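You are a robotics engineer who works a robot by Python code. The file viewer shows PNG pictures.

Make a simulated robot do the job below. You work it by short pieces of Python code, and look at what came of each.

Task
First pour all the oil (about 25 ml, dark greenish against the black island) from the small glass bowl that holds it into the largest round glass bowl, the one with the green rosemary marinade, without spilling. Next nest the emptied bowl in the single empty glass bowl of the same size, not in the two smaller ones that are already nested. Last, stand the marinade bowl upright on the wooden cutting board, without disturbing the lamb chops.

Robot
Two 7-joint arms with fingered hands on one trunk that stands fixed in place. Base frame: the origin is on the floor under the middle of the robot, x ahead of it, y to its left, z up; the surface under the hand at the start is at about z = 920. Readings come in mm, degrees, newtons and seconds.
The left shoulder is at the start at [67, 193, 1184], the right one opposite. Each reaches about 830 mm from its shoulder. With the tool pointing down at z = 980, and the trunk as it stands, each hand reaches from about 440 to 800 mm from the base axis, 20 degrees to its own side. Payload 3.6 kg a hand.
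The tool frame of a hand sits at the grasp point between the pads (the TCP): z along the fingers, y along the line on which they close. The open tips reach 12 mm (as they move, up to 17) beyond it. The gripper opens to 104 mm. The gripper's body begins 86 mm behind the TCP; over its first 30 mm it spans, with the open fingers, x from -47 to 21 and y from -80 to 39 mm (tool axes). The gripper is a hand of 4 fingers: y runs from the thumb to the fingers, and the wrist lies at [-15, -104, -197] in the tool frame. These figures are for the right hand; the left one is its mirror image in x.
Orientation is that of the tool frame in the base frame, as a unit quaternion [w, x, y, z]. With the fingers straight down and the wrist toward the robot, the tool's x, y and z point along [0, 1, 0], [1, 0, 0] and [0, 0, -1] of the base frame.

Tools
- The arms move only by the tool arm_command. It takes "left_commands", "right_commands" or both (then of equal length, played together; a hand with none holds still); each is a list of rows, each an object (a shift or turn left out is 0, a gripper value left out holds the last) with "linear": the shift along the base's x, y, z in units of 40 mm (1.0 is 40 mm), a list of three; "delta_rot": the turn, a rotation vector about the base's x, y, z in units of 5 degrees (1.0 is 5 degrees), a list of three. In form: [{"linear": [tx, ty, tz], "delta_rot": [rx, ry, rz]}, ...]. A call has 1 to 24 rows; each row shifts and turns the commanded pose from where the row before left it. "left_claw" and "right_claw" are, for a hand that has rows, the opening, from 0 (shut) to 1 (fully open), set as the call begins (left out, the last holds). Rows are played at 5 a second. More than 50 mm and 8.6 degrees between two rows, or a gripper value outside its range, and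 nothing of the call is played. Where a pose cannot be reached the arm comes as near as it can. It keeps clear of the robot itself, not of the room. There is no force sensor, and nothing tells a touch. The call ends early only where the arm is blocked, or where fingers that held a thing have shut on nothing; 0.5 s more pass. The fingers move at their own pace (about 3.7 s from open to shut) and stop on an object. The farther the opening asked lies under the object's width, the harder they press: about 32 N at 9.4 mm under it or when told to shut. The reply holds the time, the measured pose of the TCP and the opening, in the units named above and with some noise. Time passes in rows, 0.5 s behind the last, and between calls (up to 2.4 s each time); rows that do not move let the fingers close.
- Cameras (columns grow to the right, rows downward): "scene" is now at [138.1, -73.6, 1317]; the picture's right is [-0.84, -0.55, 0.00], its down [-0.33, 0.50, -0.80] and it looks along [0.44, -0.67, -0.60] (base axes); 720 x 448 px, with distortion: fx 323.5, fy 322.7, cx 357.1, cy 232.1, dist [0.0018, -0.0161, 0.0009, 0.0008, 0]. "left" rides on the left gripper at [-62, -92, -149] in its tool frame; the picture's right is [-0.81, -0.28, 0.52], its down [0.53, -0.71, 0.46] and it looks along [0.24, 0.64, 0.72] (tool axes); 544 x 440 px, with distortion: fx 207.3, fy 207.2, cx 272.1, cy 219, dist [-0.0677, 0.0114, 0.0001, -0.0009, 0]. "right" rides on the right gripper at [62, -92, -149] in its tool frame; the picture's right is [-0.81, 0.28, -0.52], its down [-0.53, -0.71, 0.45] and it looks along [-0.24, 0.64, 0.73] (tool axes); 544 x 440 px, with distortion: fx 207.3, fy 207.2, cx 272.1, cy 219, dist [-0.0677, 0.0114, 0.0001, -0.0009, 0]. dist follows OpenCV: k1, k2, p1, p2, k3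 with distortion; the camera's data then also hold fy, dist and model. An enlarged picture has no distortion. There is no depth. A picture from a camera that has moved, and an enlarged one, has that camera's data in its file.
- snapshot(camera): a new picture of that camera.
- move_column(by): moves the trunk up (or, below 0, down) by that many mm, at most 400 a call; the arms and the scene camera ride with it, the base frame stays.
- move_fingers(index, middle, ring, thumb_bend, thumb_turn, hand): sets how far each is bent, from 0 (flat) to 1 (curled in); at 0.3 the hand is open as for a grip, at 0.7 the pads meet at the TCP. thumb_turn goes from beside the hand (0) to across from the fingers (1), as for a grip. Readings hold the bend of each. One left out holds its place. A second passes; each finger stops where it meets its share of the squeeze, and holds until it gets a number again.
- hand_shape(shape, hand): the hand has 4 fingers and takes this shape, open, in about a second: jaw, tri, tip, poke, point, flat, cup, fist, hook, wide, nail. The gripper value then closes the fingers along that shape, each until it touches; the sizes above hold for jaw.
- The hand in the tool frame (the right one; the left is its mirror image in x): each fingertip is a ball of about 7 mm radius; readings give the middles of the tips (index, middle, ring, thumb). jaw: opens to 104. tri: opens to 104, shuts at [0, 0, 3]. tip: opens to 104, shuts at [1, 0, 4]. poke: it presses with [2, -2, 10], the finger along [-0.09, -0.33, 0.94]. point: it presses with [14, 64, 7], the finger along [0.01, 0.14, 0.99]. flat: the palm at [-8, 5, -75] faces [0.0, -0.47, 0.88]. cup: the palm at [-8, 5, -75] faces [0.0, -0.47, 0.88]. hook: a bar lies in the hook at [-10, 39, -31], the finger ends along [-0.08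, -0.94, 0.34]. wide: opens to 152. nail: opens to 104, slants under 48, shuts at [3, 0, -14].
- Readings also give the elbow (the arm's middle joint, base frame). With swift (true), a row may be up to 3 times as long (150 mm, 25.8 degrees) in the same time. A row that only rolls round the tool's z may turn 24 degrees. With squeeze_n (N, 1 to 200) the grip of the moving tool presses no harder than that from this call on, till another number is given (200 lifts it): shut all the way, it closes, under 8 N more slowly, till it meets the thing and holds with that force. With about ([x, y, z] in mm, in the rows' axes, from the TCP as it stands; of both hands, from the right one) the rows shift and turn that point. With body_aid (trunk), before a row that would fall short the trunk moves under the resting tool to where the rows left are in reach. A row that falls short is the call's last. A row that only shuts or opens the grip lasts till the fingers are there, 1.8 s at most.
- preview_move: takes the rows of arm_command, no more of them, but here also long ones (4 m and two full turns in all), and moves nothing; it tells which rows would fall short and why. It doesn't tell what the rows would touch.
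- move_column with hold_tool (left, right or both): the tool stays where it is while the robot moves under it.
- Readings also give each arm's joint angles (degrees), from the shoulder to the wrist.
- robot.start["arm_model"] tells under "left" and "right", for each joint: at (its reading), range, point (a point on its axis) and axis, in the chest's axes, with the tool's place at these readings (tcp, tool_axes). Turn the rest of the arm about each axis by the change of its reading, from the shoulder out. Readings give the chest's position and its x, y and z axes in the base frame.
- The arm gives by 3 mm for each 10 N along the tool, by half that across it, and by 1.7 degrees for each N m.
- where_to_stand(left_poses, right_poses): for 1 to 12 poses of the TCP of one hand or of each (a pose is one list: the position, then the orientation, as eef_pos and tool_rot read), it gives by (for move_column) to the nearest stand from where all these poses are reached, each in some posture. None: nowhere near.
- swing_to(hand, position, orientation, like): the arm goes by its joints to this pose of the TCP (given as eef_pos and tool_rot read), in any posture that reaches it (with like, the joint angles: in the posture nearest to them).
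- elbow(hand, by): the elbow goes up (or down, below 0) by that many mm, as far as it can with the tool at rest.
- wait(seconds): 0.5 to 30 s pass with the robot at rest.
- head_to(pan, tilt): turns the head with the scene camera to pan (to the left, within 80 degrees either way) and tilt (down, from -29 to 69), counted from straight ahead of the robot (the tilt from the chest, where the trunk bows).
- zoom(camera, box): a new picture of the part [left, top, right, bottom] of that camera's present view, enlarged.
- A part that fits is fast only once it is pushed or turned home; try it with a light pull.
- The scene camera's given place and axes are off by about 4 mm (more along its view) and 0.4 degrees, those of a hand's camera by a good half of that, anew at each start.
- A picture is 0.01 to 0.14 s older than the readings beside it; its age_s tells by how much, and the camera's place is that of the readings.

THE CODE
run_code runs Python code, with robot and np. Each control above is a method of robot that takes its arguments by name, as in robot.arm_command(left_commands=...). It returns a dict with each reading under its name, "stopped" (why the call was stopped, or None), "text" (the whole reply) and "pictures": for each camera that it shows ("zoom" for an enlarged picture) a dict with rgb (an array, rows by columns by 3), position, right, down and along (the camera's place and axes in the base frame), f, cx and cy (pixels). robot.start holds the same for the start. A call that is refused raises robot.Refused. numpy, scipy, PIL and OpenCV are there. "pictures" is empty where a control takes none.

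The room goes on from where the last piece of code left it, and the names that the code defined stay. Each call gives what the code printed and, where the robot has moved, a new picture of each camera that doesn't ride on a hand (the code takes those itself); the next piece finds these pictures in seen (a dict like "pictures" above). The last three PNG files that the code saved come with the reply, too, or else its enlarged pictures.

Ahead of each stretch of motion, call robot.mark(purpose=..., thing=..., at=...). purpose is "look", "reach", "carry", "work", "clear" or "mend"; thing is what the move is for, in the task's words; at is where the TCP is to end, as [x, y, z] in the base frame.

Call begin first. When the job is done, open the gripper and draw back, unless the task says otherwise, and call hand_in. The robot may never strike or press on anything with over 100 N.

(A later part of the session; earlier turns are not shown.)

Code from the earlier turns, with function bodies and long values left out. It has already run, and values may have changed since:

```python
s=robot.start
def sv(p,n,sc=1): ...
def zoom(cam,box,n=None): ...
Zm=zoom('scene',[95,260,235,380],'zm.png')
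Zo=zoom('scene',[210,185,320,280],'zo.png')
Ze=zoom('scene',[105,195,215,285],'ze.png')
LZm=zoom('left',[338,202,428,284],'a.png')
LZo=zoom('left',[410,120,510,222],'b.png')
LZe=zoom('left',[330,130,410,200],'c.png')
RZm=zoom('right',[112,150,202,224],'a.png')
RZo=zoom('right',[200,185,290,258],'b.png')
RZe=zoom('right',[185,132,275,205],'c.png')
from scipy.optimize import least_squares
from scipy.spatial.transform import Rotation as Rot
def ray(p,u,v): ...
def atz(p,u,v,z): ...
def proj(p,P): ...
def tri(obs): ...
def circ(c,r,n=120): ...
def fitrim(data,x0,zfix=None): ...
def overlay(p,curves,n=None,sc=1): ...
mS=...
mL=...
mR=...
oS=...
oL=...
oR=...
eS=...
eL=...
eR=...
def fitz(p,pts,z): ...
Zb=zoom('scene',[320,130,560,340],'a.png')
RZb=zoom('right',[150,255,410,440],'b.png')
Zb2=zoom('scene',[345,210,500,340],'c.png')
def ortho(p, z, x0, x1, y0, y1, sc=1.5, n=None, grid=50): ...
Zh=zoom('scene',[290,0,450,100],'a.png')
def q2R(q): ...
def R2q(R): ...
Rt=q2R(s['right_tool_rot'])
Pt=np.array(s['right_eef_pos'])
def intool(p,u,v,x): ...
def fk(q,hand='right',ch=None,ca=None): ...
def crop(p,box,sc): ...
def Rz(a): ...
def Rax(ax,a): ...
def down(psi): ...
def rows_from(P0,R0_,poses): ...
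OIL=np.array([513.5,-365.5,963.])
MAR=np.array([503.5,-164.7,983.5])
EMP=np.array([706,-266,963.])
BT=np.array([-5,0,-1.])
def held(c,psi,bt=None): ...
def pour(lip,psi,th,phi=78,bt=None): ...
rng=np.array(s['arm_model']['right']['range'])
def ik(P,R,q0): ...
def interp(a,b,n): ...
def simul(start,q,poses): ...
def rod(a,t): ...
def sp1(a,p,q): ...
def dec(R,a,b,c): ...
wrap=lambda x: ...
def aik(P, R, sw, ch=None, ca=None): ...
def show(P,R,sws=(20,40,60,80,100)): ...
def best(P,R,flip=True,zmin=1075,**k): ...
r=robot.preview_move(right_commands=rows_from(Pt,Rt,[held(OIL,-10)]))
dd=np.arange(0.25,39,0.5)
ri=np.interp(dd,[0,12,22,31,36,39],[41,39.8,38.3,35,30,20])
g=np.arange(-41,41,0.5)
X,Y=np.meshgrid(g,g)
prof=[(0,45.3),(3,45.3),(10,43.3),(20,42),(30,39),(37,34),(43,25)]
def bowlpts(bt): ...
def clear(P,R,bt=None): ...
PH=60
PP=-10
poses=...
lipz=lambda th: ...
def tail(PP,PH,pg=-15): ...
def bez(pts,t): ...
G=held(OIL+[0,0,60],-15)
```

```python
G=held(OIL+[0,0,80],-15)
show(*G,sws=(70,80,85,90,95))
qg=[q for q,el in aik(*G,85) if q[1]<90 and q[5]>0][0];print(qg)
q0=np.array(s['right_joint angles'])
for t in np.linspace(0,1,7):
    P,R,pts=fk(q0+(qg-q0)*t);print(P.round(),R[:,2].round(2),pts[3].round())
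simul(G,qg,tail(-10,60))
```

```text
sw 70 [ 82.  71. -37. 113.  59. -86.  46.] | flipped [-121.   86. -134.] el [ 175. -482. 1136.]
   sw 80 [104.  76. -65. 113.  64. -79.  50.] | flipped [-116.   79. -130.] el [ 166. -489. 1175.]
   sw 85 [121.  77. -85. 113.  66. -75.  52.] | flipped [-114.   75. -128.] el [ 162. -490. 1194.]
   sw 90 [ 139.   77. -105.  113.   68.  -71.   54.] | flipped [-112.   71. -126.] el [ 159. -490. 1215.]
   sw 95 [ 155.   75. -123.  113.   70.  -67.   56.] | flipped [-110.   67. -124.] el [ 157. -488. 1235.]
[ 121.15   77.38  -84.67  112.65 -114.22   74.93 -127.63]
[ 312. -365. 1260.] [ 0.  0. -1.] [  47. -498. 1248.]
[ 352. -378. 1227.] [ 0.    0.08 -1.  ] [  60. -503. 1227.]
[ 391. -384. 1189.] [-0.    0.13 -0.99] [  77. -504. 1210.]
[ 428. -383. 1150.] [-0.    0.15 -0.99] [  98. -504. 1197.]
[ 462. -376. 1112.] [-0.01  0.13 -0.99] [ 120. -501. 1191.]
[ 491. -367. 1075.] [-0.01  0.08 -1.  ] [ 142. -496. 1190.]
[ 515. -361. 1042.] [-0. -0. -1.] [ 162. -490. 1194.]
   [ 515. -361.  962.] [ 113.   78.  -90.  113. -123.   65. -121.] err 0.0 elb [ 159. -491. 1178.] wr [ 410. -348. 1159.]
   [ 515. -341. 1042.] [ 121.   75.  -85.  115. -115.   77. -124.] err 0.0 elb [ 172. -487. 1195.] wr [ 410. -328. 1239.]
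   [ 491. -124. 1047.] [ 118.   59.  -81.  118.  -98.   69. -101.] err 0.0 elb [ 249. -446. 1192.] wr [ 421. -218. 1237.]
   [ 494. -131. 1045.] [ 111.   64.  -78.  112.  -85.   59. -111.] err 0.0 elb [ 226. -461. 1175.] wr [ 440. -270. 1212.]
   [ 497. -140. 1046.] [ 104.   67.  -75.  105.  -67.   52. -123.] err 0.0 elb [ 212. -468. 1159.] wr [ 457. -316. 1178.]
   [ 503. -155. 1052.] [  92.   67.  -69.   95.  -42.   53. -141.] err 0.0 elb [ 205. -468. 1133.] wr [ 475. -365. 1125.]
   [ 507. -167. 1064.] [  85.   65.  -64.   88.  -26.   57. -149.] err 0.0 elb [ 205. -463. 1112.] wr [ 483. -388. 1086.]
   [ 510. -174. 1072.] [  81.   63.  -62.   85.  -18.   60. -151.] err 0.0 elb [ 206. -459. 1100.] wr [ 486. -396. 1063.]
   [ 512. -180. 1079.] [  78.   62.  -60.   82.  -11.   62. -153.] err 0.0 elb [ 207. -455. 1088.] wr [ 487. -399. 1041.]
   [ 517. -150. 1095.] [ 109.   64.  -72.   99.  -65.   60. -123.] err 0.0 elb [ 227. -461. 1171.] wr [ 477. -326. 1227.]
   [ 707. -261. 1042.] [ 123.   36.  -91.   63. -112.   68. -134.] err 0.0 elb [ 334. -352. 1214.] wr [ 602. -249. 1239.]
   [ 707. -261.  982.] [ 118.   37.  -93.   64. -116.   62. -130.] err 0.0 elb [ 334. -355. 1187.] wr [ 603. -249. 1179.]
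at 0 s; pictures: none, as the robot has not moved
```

```python
def rep(r):
    print({k:r.get(k) for k in ('stopped','time','right_eef_pos','right_tool_rot','right_finger_gap','right_bend','right_fingertips','right_joint angles','right_elbow','chest position')})
robot.mark(purpose='reach',thing='small glass bowl with the oil',at=held(OIL,-15)[0].tolist())
r=robot.swing_to(hand='right',position=G[0].tolist(),orientation=R2q(G[1]),like=qg.tolist());print(r['text'])
cur=(G[0].copy(),G[1].copy())
R1=robot.snapshot(camera='right')['pictures']['right']
overlay(R1,[circ(OIL,45.3,40),circ(MAR,62.5,40),circ(EMP,45.3,40)],'a.png',2)
print(proj(R1,[OIL,MAR,EMP]))
```

```text
time: 3.0
left_eef_pos: [415.5, -52.9, 1274.9]
left_tool_rot: [0.0, 0.707, 0.707, 0.0]
left_finger_gap: 103.5
left_shape: jaw
left_bend: [0.3, 0.3, 0.3, 0.3, 0.97]
left_fingertips: [[-6.0, 58.7, 3.3], [12.0, 58.3, 4.6], [28.1, 60.3, 0.3], [0.0, -58.8, 1.6]]
left_joint angles: [153.6, 12.9, -74.9, 96.5, 91.6, -105.0, 83.8]
left_elbow: [310.2, 235.3, 1375.8]
right_eef_pos: [514.2, -360.3, 1042.9]
right_tool_rot: [-0.002, 0.792, 0.61, 0.0]
right_finger_gap: 103.9
right_shape: jaw
right_bend: [0.3, 0.3, 0.3, 0.3, 0.97]
right_fingertips: [[5.8, 58.2, 3.2], [-10.7, 59.5, 4.3], [-28.0, 59.5, 0.6], [-0.1, -58.7, 2.0]]
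right_joint angles: [117.7, 77.5, -80.7, 112.9, -114.5, 75.6, -128.0]
right_elbow: [162.3, -490.2, 1193.1]
trunk travel left (down, up): [-417.0, 119.0]
chest position: [47.9, 0.5, 1193.9]
chest axes: [[0.8929, 0.0, -0.4502], [0.0, 1.0, 0.0], [0.4502, 0.0, 0.8929]]
head pan, tilt: [-56.6, 36.8]
[[241.05 281.97]
 [  4.61 227.17]
 [199.52 141.08]]
at 3 s; pictures: scene, a.png
```

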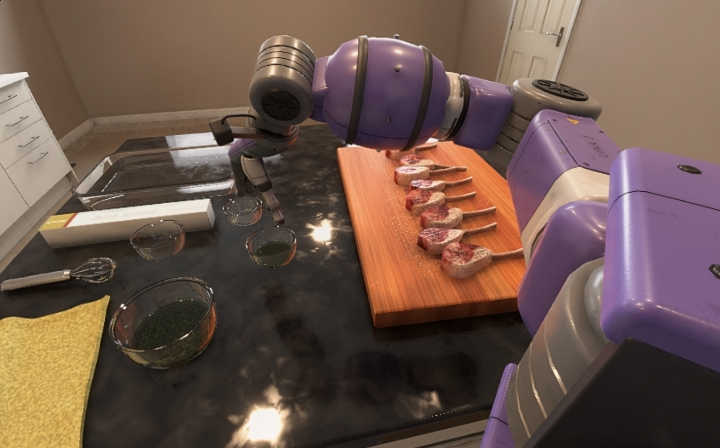

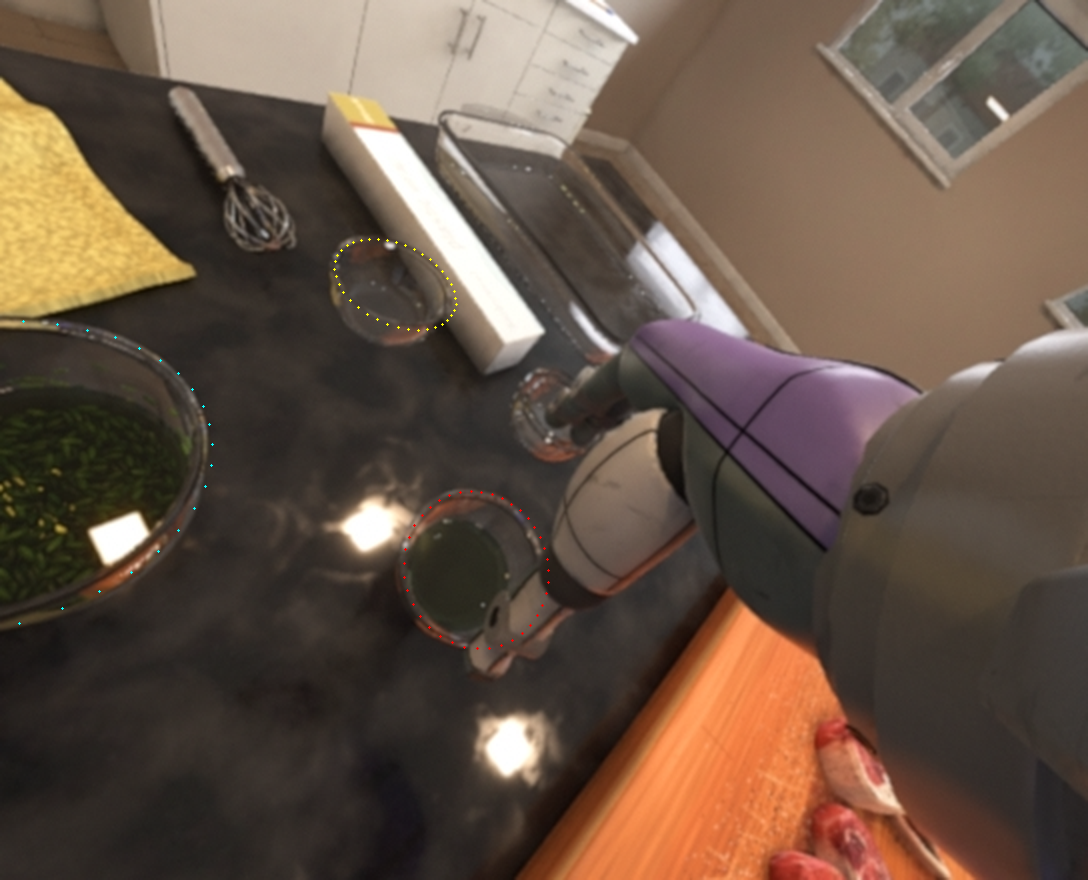

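```python
R1o=zoom('right',[185,235,295,330]);overlay(R1o,[circ(OIL,45.3,40)],'a.png',2)
R1e=zoom('right',[150,105,280,195]);overlay(R1e,[circ(EMP,45.3,40)],'b.png',2)
S1=zoom('scene',[200,140,330,280]);sv(S1,'c.png',2)
print({a:b for a,b in R1o.items() if a!='rgb'})
```

```text
{'position': array([ 441.5, -276.1, 1190.1]), 'right': array([ 0.06, -0.85,  0.52]), 'down': array([-0.83, -0.33, -0.46]), 'along': array([ 0.56, -0.4 , -0.73]), 'f': 931.0, 'cx': 420.7, 'cy': -72.3, 'age_s': 0.069}
at 3 s; pictures: a.png, b.png, c.png
```

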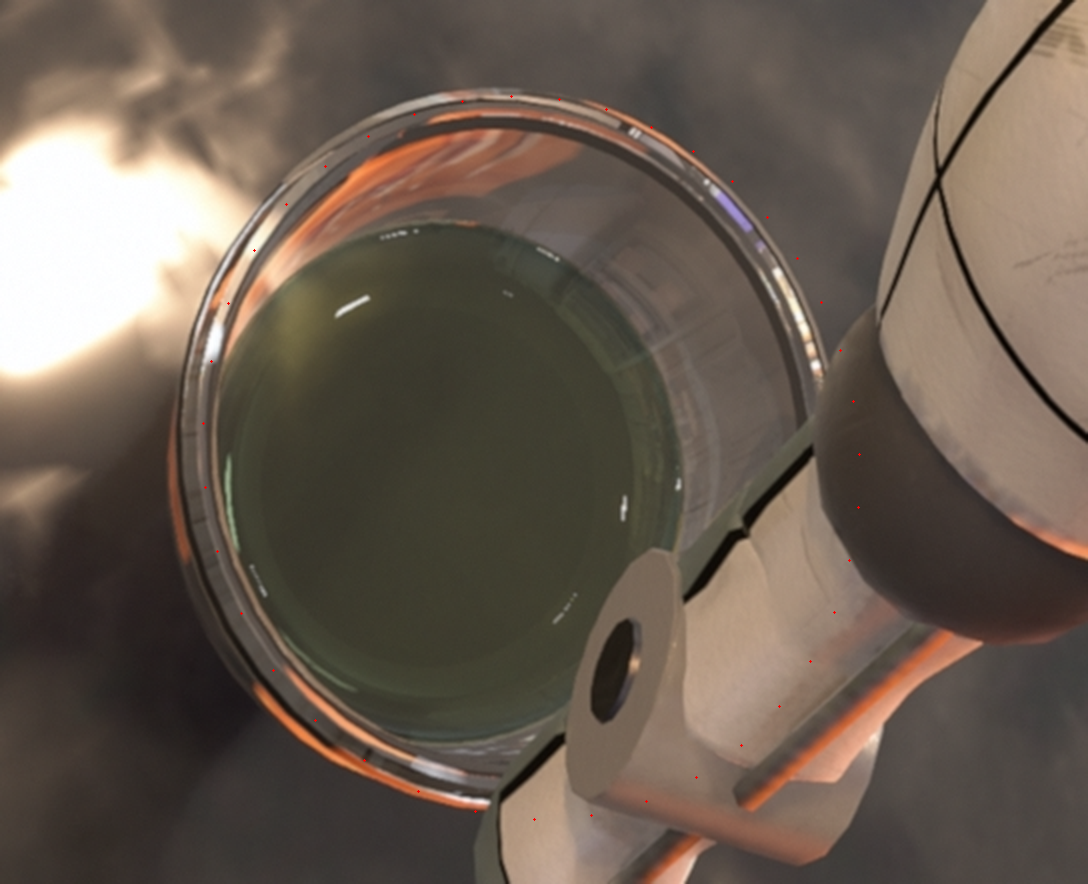

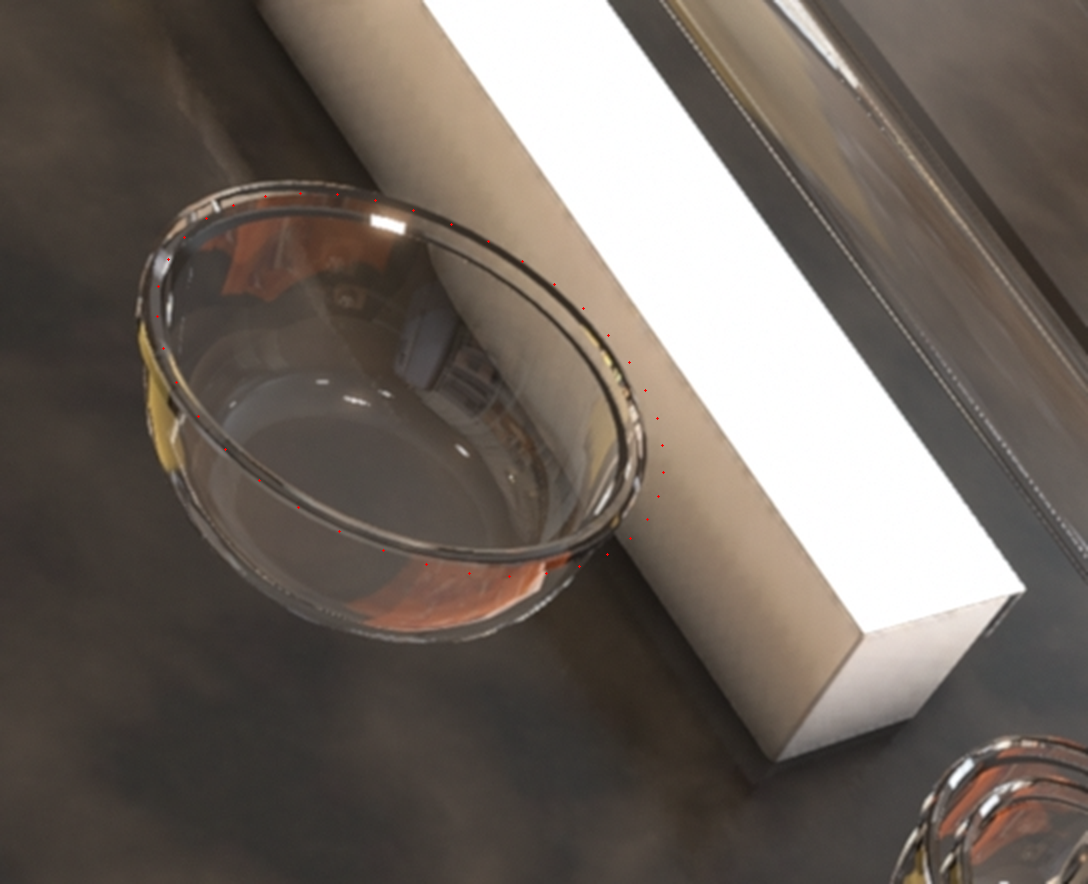

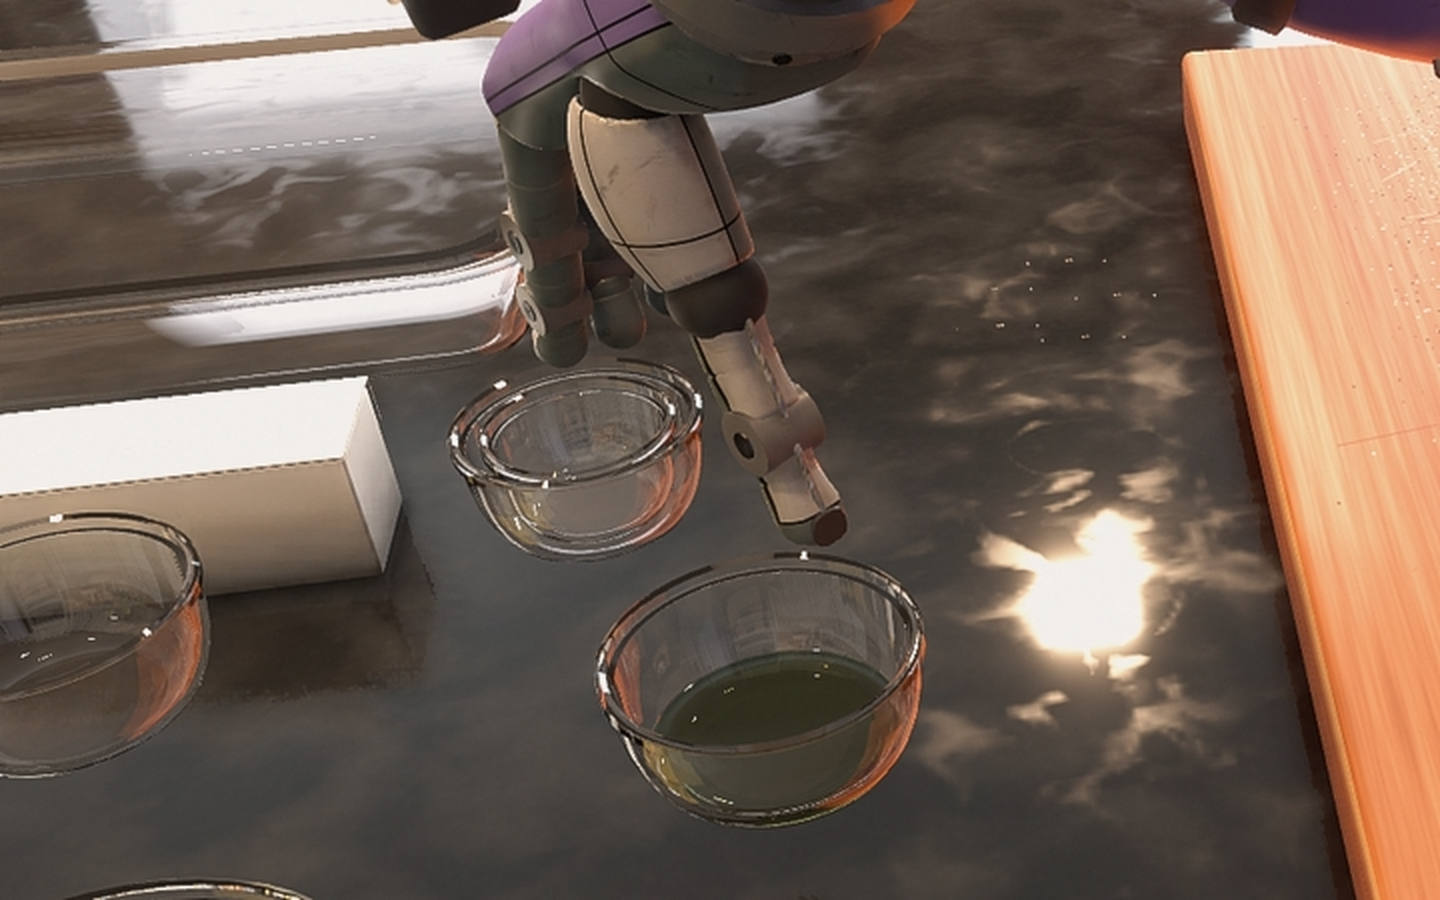

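```python
h=lambda L:[((u+.5)/2-.5,(v+.5)/2-.5) for u,v in L]
oR1=h([(178,420),(195,318),(240,230),(310,155),(400,105),(490,88),(580,98),(660,132),(730,187),(790,270),(825,355),(192,560),(255,682),(340,755),(460,797)])
eR1=h([(139,300),(150,250),(190,207),(250,184),(310,181),(380,193),(460,224),(540,276),(600,337),(636,400),(646,460),(630,512),(580,550),(500,563),(420,555),(330,522),(240,465),(175,392)])
rims={'mar':[('s',Zm,mS),('l',LZm,mL),('r',RZm,mR)],'oil':[('s',Zo,oS),('l',LZo,oL),('r',RZo,oR),('r',R1o,oR1)],'emp':[('s',Ze,eS),('l',LZe,eL),('r',RZe,eR),('r',R1e,eR1)]}
pts=[[('s',Ze,623,171),('l',LZe,493,179),('r',RZe,381,372),('r',R1e,388.8,379.8)],[('s',Ze,592,80),('l',LZe,488,105),('r',RZe,416,325),('r',R1e,431.3,316.8)],[('s',Ze,610,18),('l',LZe,511,13),('r',RZe,491,322),('r',R1e,512.3,294.3)],
 [('s',Zb2,213,244),('r',RZb,111,156)],[('s',Zb,408,23),('r',RZb,514,271)],[('s',Zb,479,167),('r',RZb,327,373)]]
P1=np.array(r['right_eef_pos']);Rr1=q2R(r['right_tool_rot']);ft=np.array(r['right_fingertips'])
known=[('s',S1,280,170,P1+Rr1@ft[0]),('s',S1,310,161,P1+Rr1@ft[1]),('s',S1,404,259,P1+Rr1@ft[3]),('s',Zh,603,355,Pt+Rt@ft[3]),('s',Zh,127,300,Pt+Rt@ft[0])]
def adj(p,d):
    q=dict(p);B=np.c_[p['right'],p['down'],p['along']];q['position']=p['position']+B@d[:3]
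    B=B@Rot.from_rotvec(np.radians(d[3:])).as_matrix();q['right'],q['down'],q['along']=B.T;return q
def res(x):
    D={'s':x[:6],'l':x[6:12],'r':x[12:18]};o=list(x[:6]/[3,3,4,.3,.3,.3])+list(x[6:18]/([1.7,1.7,2.3,.17,.17,.17]*2))
    for i,k in enumerate(rims):
        c=x[18+4*i:22+4*i]
        for cam,p,uv in rims[k]:
            q=adj(p,D[cam]);o+=[(np.linalg.norm(atz(q,u,v,c[2])[:2]-c[:2])-c[3])/1.5 for u,v in uv]
    o.append((x[24]-x[28])/.2)
    for ob in pts:
        ob=[(adj(p,D[c]),u,v) for c,p,u,v in ob];X,_=tri(ob)
        for p,u,v in ob:
            a,d=ray(p,u,v);o+=list(np.cross(X-a,d)/.7)
    for c,p,u,v,X in known:
        a,d=ray(adj(p,D[c]),u,v);o+=list(np.cross(X-a,d)/1.5)
    return np.array(o)
ba=least_squares(res,np.r_[np.zeros(18),MAR,62,OIL,45,EMP,45]);x=ba.x
print(x[:18].reshape(3,6));print(x[18:].reshape(3,4),ba.cost)
DC={'scene':x[:6],'left':x[6:12],'right':x[12:18]};D={'s':x[:6],'l':x[6:12],'r':x[12:18]}
for ob in pts: print(tri([(adj(p,D[c]),u,v) for c,p,u,v in ob]))
print(np.sqrt(np.diag(np.linalg.inv(ba.jac.T@ba.jac)))[18:])
```

```text
[[ 4.21 -1.66 -2.66 -0.13 -0.38  0.25]
 [ 0.54 -0.7   0.96 -0.19 -0.03 -0.08]
 [ 3.81  1.42  1.29  0.02 -0.27 -0.07]]
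[[ 504.38 -164.96  982.34   63.05]
 [ 514.07 -366.26  962.06   45.57]
 [ 707.02 -265.81  962.04   45.23]] 28.254904682544492
(array([ 692.62, -361.21,  918.91]), [0.3, 0.5, 0.4, 0.4])
(array([ 691.02, -360.11,  965.38]), [0.3, 0.5, 0.4, 0.8])
(array([ 726.35, -395.11,  965.55]), [0.2, 0.3, 0.3, 0.5])
(array([ 303.72, -390.78,  956.52]), [0.1, 0.1])
(array([  393.17, -1037.75,   952.7 ]), [0.0, 0.0])
(array([ 207.44, -687.35,  964.82]), [0.6, 0.6])
[1.52 0.95 1.73 0.34 1.27 1.17 1.45 0.27 1.9  1.05 1.46 0.27]
at 3 s; pictures: none, as the robot has not moved
```

```python
MAR=np.array([504.4,-165,982.5]);OIL=np.array([514.1,-366.2,962.]);EMP=np.array([707,-265.8,962.])
BT=np.array([-6,0,-1.])
ease=lambda t:t*t*(3-2*t)
def line(a,b,n):
    rv=Rot.from_matrix(b[1]@a[1].T).as_rotvec()
    return [(a[0]+(b[0]-a[0])*ease(t),Rot.from_rotvec(rv*ease(t)).as_matrix()@a[1]) for t in np.linspace(0,1,n+1)[1:]]
def go(poses,**k):
    global cur,r
    r=robot.arm_command(right_commands=rows_from(cur[0],cur[1],poses),**k)
    cur=(np.array(poses[-1][0],float),poses[-1][1]);rep(r)
    print('cmd',cur[0],'err',np.array(r['right_eef_pos'])-cur[0],np.degrees(Rot.from_matrix(q2R(r['right_tool_rot'])@cur[1].T).as_rotvec()))
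    return r
go(line(cur,held(OIL,-15),8))
sv(zoom('scene',[220,190,320,285]),'a.png',2)
R2=zoom('right',[200,170,360,350]);sv(R2,'b.png',2)
```

```text
{'stopped': None, 'time': 4.9, 'right_eef_pos': [515.3, -361.4, 961.5], 'right_tool_rot': [-0.002, 0.793, 0.609, 0.0], 'right_finger_gap': 103.9, 'right_bend': [0.3, 0.3, 0.3, 0.3, 0.97], 'right_fingertips': [[5.8, 58.2, 3.2], [-10.7, 59.5, 4.3], [-28.0, 59.5, 0.6], [-0.1, -58.7, 2.0]], 'right_joint angles': [107.8, 78.0, -84.7, 113.4, -123.6, 65.3, -122.2], 'right_elbow': [161.1, -492.2, 1173.1], 'chest position': [48.0, 0.5, 1193.9]}
cmd [ 515.65 -360.4   961.  ] err [-0.35 -1.    0.5 ] [0.18 0.14 0.05]
at 5 s; pictures: scene, a.png, b.png
```

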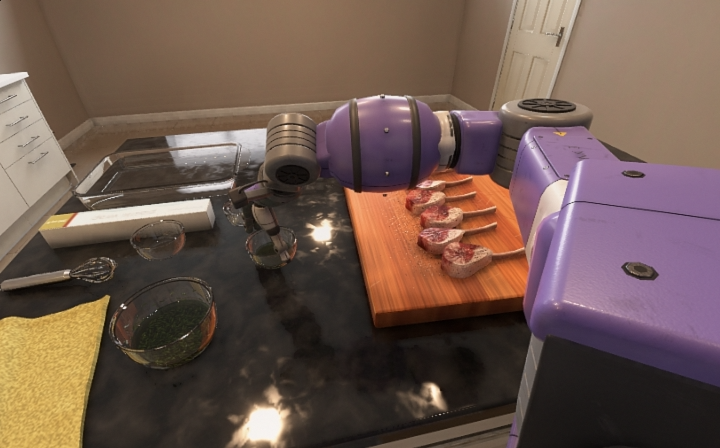

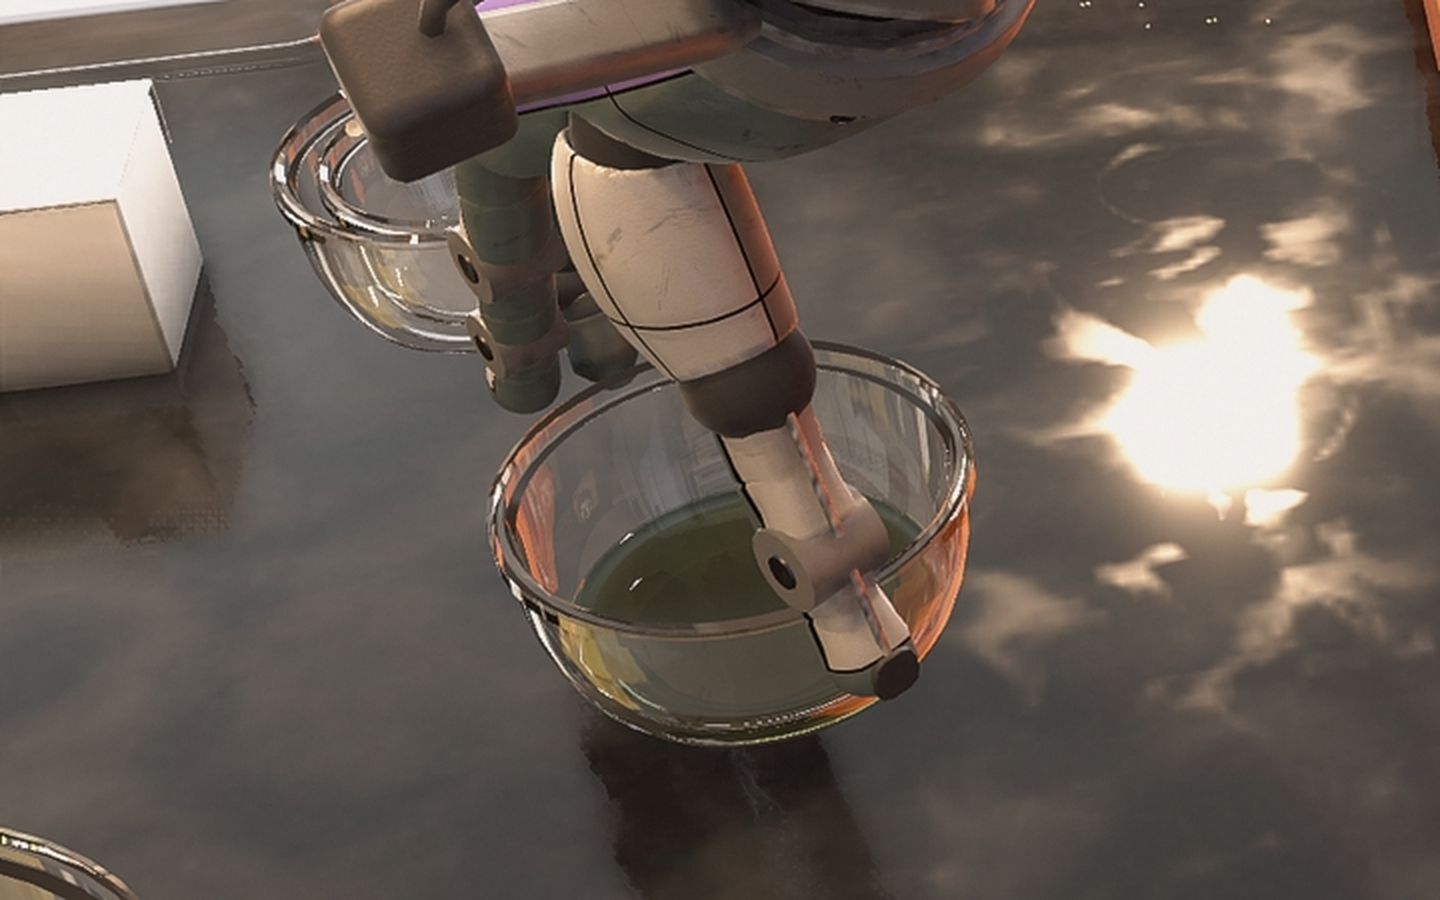

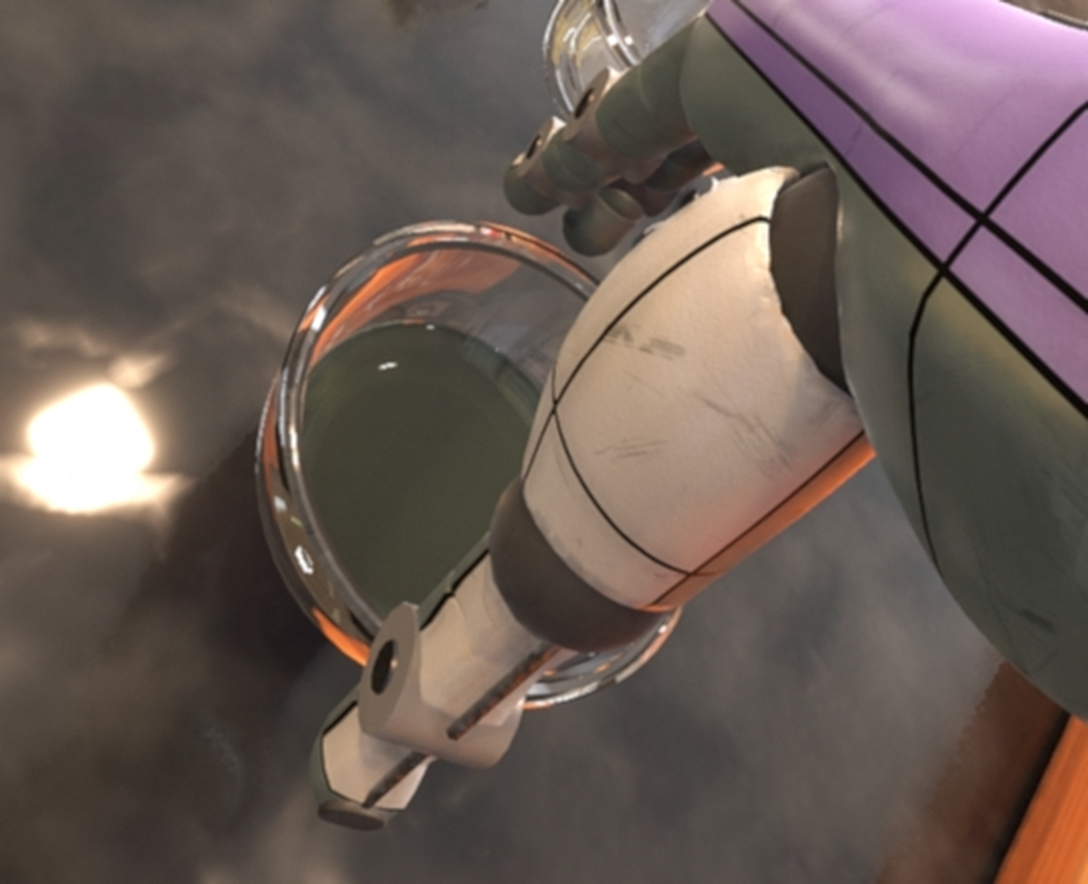

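```python
oR2=h([(279,420),(290,345),(320,285),(380,236),(445,220),(510,229),(570,262),(597,287),(682,612),(660,650),(610,687),(540,709),(290,500),(330,585)])
q=adj(R2,DC['right'])
for z in (958,960,962,964,966): print(z,fitz(q,oR2,z),fitz(adj(Zo,DC['scene']),oS,z))
Pm=np.array(r['right_eef_pos']);Rm=q2R(r['right_tool_rot'])
print((proj(q,ft@Rm.T+Pm)+.5)*2,(proj(R2,ft@Rm.T+Pm)+.5)*2)
```

```text
958 [ 515.6 -369.8   46.5    0.6] [ 518.6 -369.8   46.1    0.6]
960 [ 514.6 -368.6   45.9    0.6] [ 516.4 -368.2   45.8    0.6]
962 [ 513.7 -367.5   45.3    0.6] [ 514.3 -366.6   45.6    0.6]
964 [ 512.7 -366.3   44.7    0.5] [ 512.2 -364.9   45.3    0.6]
966 [ 511.7 -365.2   44.1    0.5] [ 510.1 -363.3   45.1    0.6]
[[532.5  198.56]
 [589.18 236.24]
 [657.6  269.11]
 [362.14 760.2 ]] [[544.61 204.69]
 [600.55 241.92]
 [668.44 274.46]
 [384.94 765.15]]
at 5 s; pictures: none, as the robot has not moved
```

```python
T=(cur[0]+[0,0,-1.5],cur[1])
go([T]*5,right_claw=0.6,squeeze_n=15)
S3=zoom('scene',[220,190,320,285]);sv(S3,'a.png',2)
R3=zoom('right',[200,170,360,350]);sv(R3,'b.png',2)
```

```text
{'stopped': None, 'time': 6.2, 'right_eef_pos': [515.7, -361.4, 960.0], 'right_tool_rot': [-0.002, 0.793, 0.609, 0.0], 'right_finger_gap': 83.1, 'right_bend': [0.39, 0.38, 0.41, 0.38, 0.98], 'right_fingertips': [[6.2, 45.3, 3.7], [-11.3, 49.2, 3.6], [-28.3, 45.7, -0.6], [1.0, -48.2, 2.5]], 'right_joint angles': [107.6, 78.0, -84.8, 113.4, -123.8, 65.1, -122.1], 'right_elbow': [158.9, -492.0, 1171.3], 'chest position': [47.9, 0.5, 1193.9]}
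cmd [ 515.65 -360.4   959.5 ] err [ 0.05 -1.    0.5 ] [0.18 0.14 0.05]
at 6 s; pictures: scene, a.png, b.png
```

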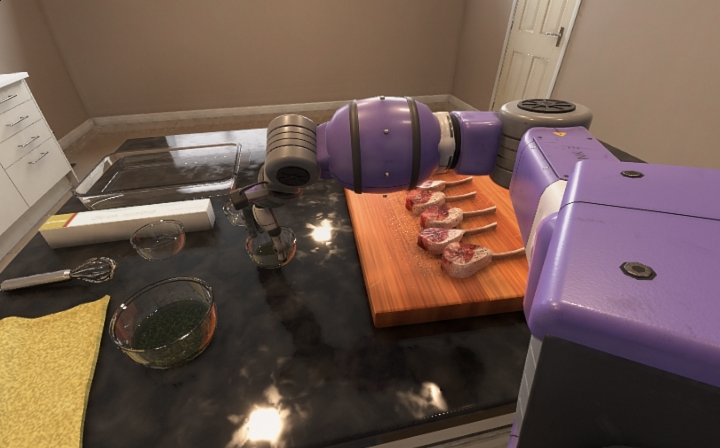

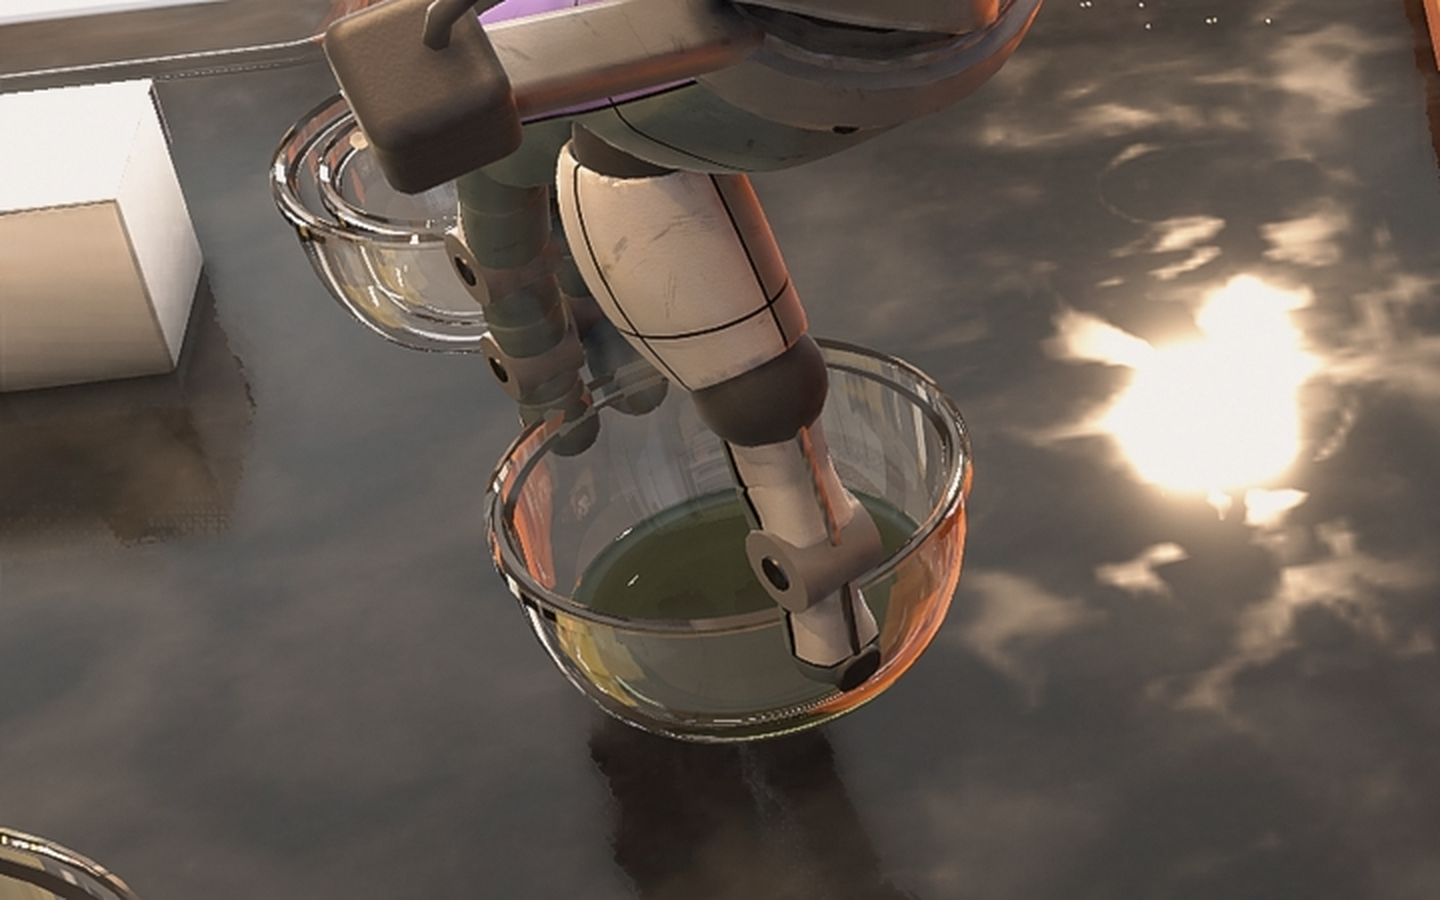

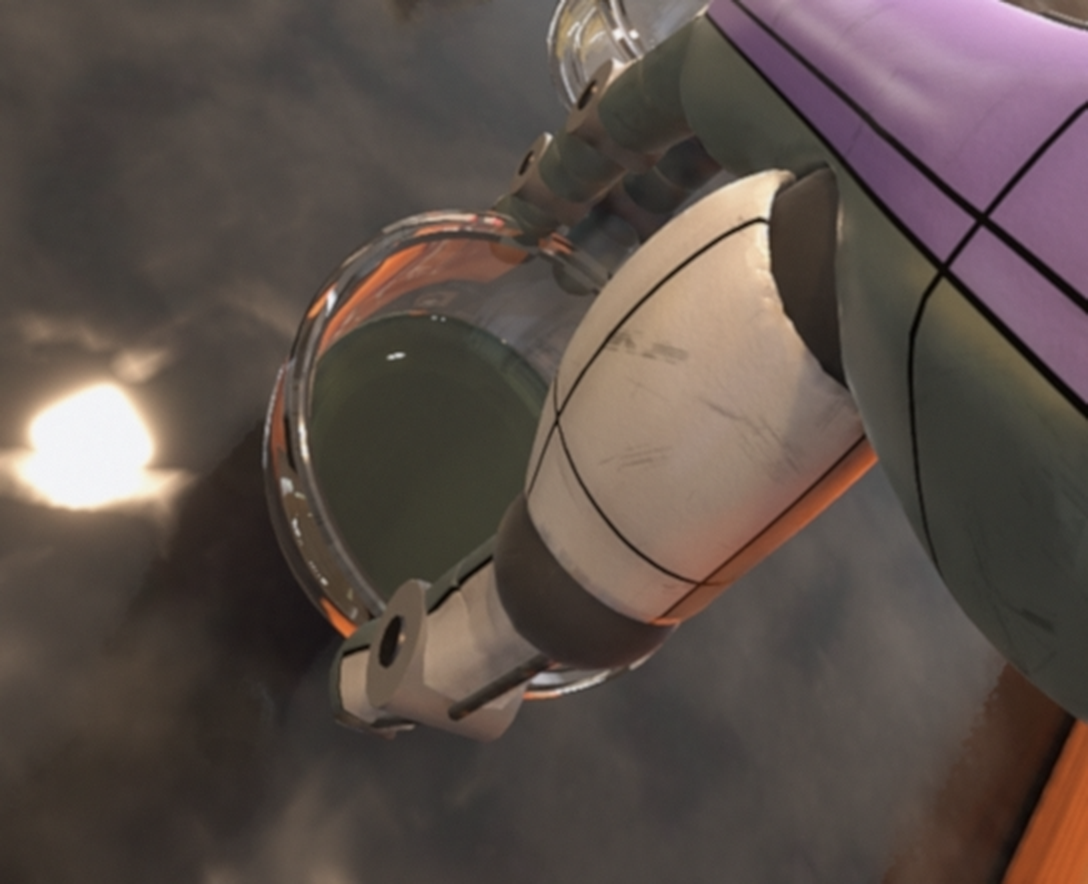

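```python
BT=np.array([-5.5,0.5,-2.5])
robot.mark(purpose='carry',thing='small glass bowl with the oil',at=pour(MAR+[0,0,lipz(30)],PP,30,PH)[0].tolist())
P0=cur[0].copy()
go([(bez([P0,P0+[0,0,50],P0+[0,20,80]],ease(t)),cur[1]) for t in np.linspace(0,1,11)[1:]])
S4=zoom('scene',[190,150,320,285]);sv(S4,'a.png',2)
R4=zoom('right',[200,170,360,350]);sv(R4,'b.png',2)
```

```text
{'stopped': None, 'time': 8.4, 'right_eef_pos': [515.2, -340.6, 1039.2], 'right_tool_rot': [-0.002, 0.793, 0.609, 0.0], 'right_finger_gap': 82.3, 'right_bend': [0.4, 0.38, 0.41, 0.39, 0.99], 'right_fingertips': [[6.7, 45.9, 5.7], [-11.3, 49.2, 3.6], [-26.7, 46.2, -0.1], [-1.8, -47.7, 2.9]], 'right_joint angles': [114.8, 75.2, -77.8, 114.5, -116.1, 77.7, -124.8], 'right_elbow': [171.2, -486.3, 1188.6], 'chest position': [48.1, 0.5, 1193.9]}
cmd [ 515.65 -340.4  1039.5 ] err [-0.45 -0.2  -0.3 ] [0.18 0.14 0.05]
at 8 s; pictures: scene, a.png, b.png
```

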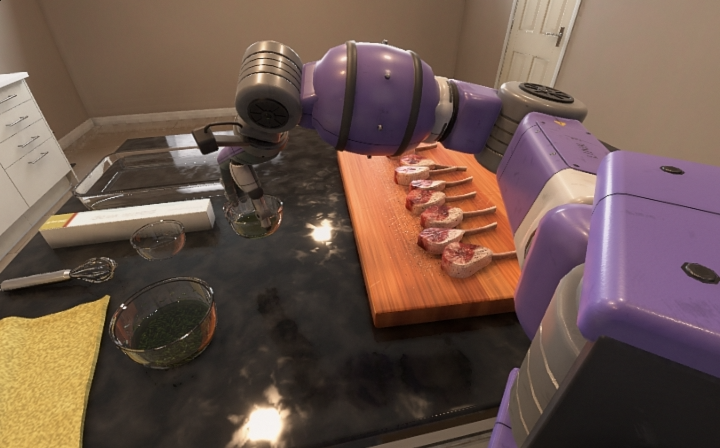

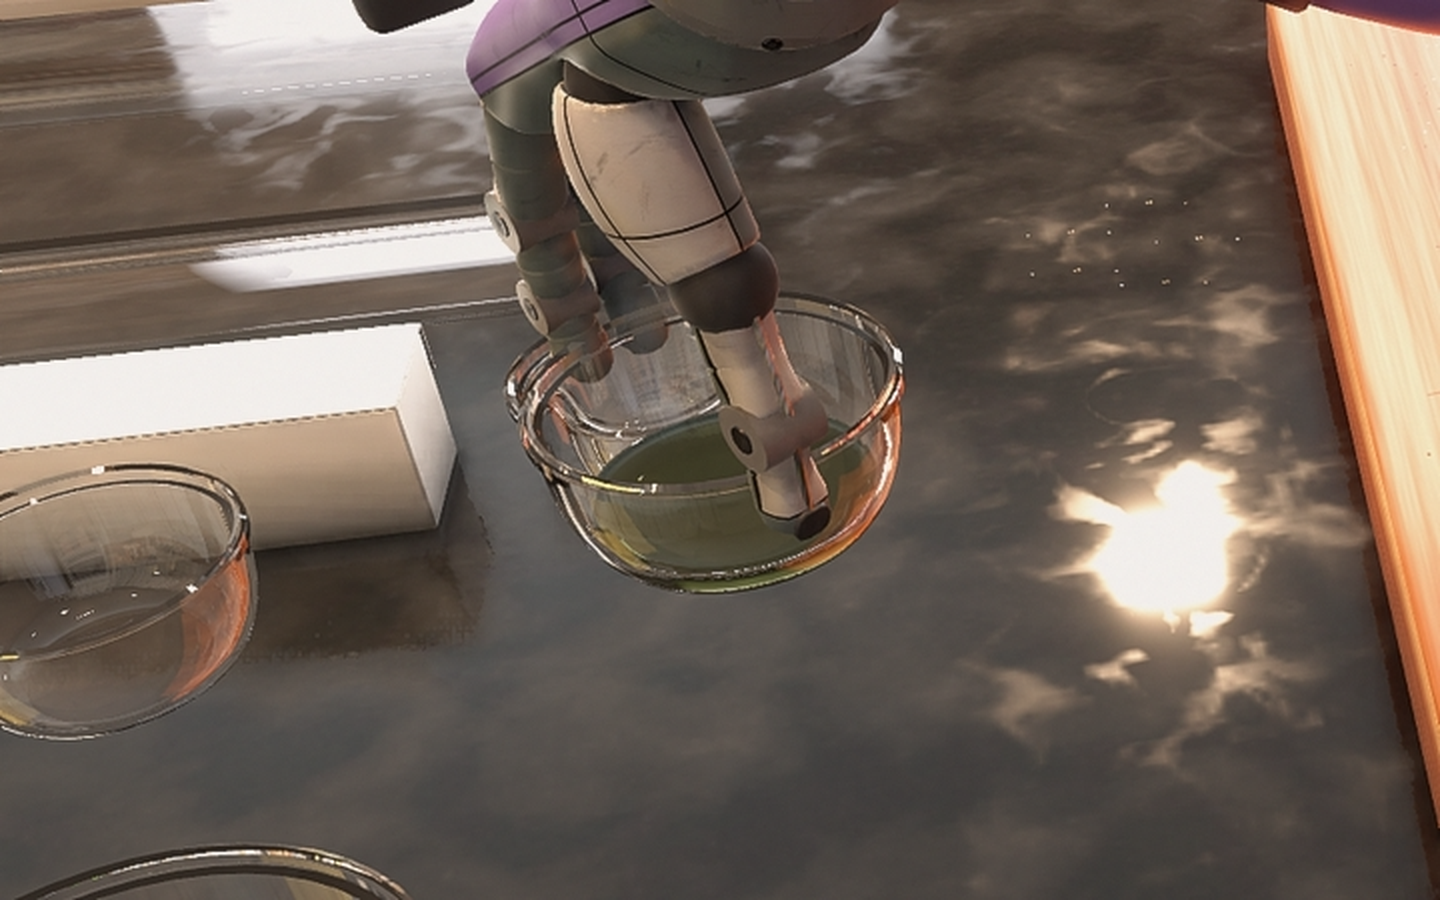

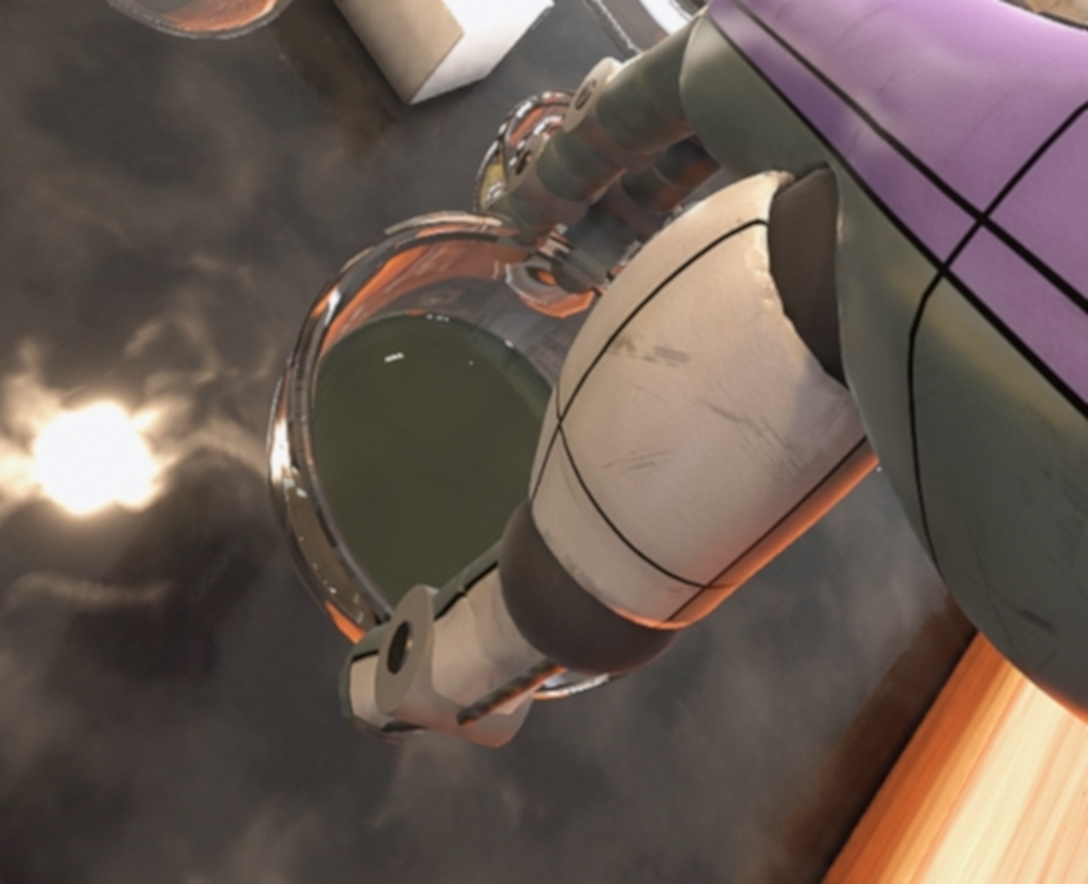

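```python
BT=np.array([-6.5,0.5,-2.])
T=pour(MAR+[0,0,lipz(30)],PP,30,PH)
rv=Rot.from_matrix(T[1]@cur[1].T).as_rotvec()
path=[(cur[0]+(T[0]-cur[0])*ease(t)+[0,0,6*np.sin(np.pi*t)],Rot.from_rotvec(rv*ease(t**1.4)).as_matrix()@cur[1]) for t in np.linspace(0,1,17)[1:]]
for p in path[::3]: print(p[0],clear(*p))
pv=robot.preview_move(right_commands=rows_from(*cur,path+[pour(MAR+[0,0,lipz(th)],PP,th,PH) for th in (45,60,80,95,104,112)]))['text'];print(pv)
if pv.startswith('every'):
    go(path)
    S5=zoom('scene',[40,190,260,380]);sv(S5,'a.png',2)
    R5=zoom('right',[180,150,400,380]);sv(R5,'b.png',2)
    L5=zoom('left',[290,150,480,320]);sv(L5,'c.png',2)
```

```text
[ 515.39 -337.96 1040.74] bowl-rim 86 lowest 1000 hand-rim 146 hand low 1026
[ 511.95 -306.36 1044.71] bowl-rim 60 lowest 1003 hand-rim 118 hand low 1029
[ 506.   -251.78 1047.91] bowl-rim 27 lowest 1003 hand-rim 72 hand low 1028
[ 499.44 -191.45 1049.29] bowl-rim 23 lowest 1001 hand-rim 42 hand low 1024
[ 494.12 -142.61 1048.47] bowl-rim 29 lowest 998 hand-rim 42 hand low 1016
[ 491.93 -122.51 1045.71] bowl-rim 20 lowest 995 hand-rim 34 hand low 1010
every row is in reach
right fingertips at the last pose, as now bent (base frame): [[550.0, -155.0, 1065.0], [542.0, -152.0, 1049.0], [531.0, -155.0, 1036.0], [475.0, -201.0, 1102.0]]
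{'stopped': None, 'time': 12.0, 'right_eef_pos': [491.3, -122.1, 1045.3], 'right_tool_rot': [-0.244, 0.74, 0.621, 0.086], 'right_finger_gap': 79.8, 'right_bend': [0.4, 0.38, 0.41, 0.4, 0.98], 'right_fingertips': [[5.4, 46.3, 3.9], [-11.3, 49.2, 3.6], [-26.7, 46.2, -0.1], [1.1, -47.1, 2.8]], 'right_joint angles': [113.4, 58.8, -75.9, 117.7, -99.6, 71.1, -101.4], 'right_elbow': [251.5, -443.6, 1179.9], 'chest position': [48.2, 0.6, 1193.7]}
cmd [ 491.93 -122.51 1045.71] err [-0.63  0.41 -0.41] [-0.12  0.27  0.08]
at 13 s; pictures: scene, a.png, b.png, c.png
```

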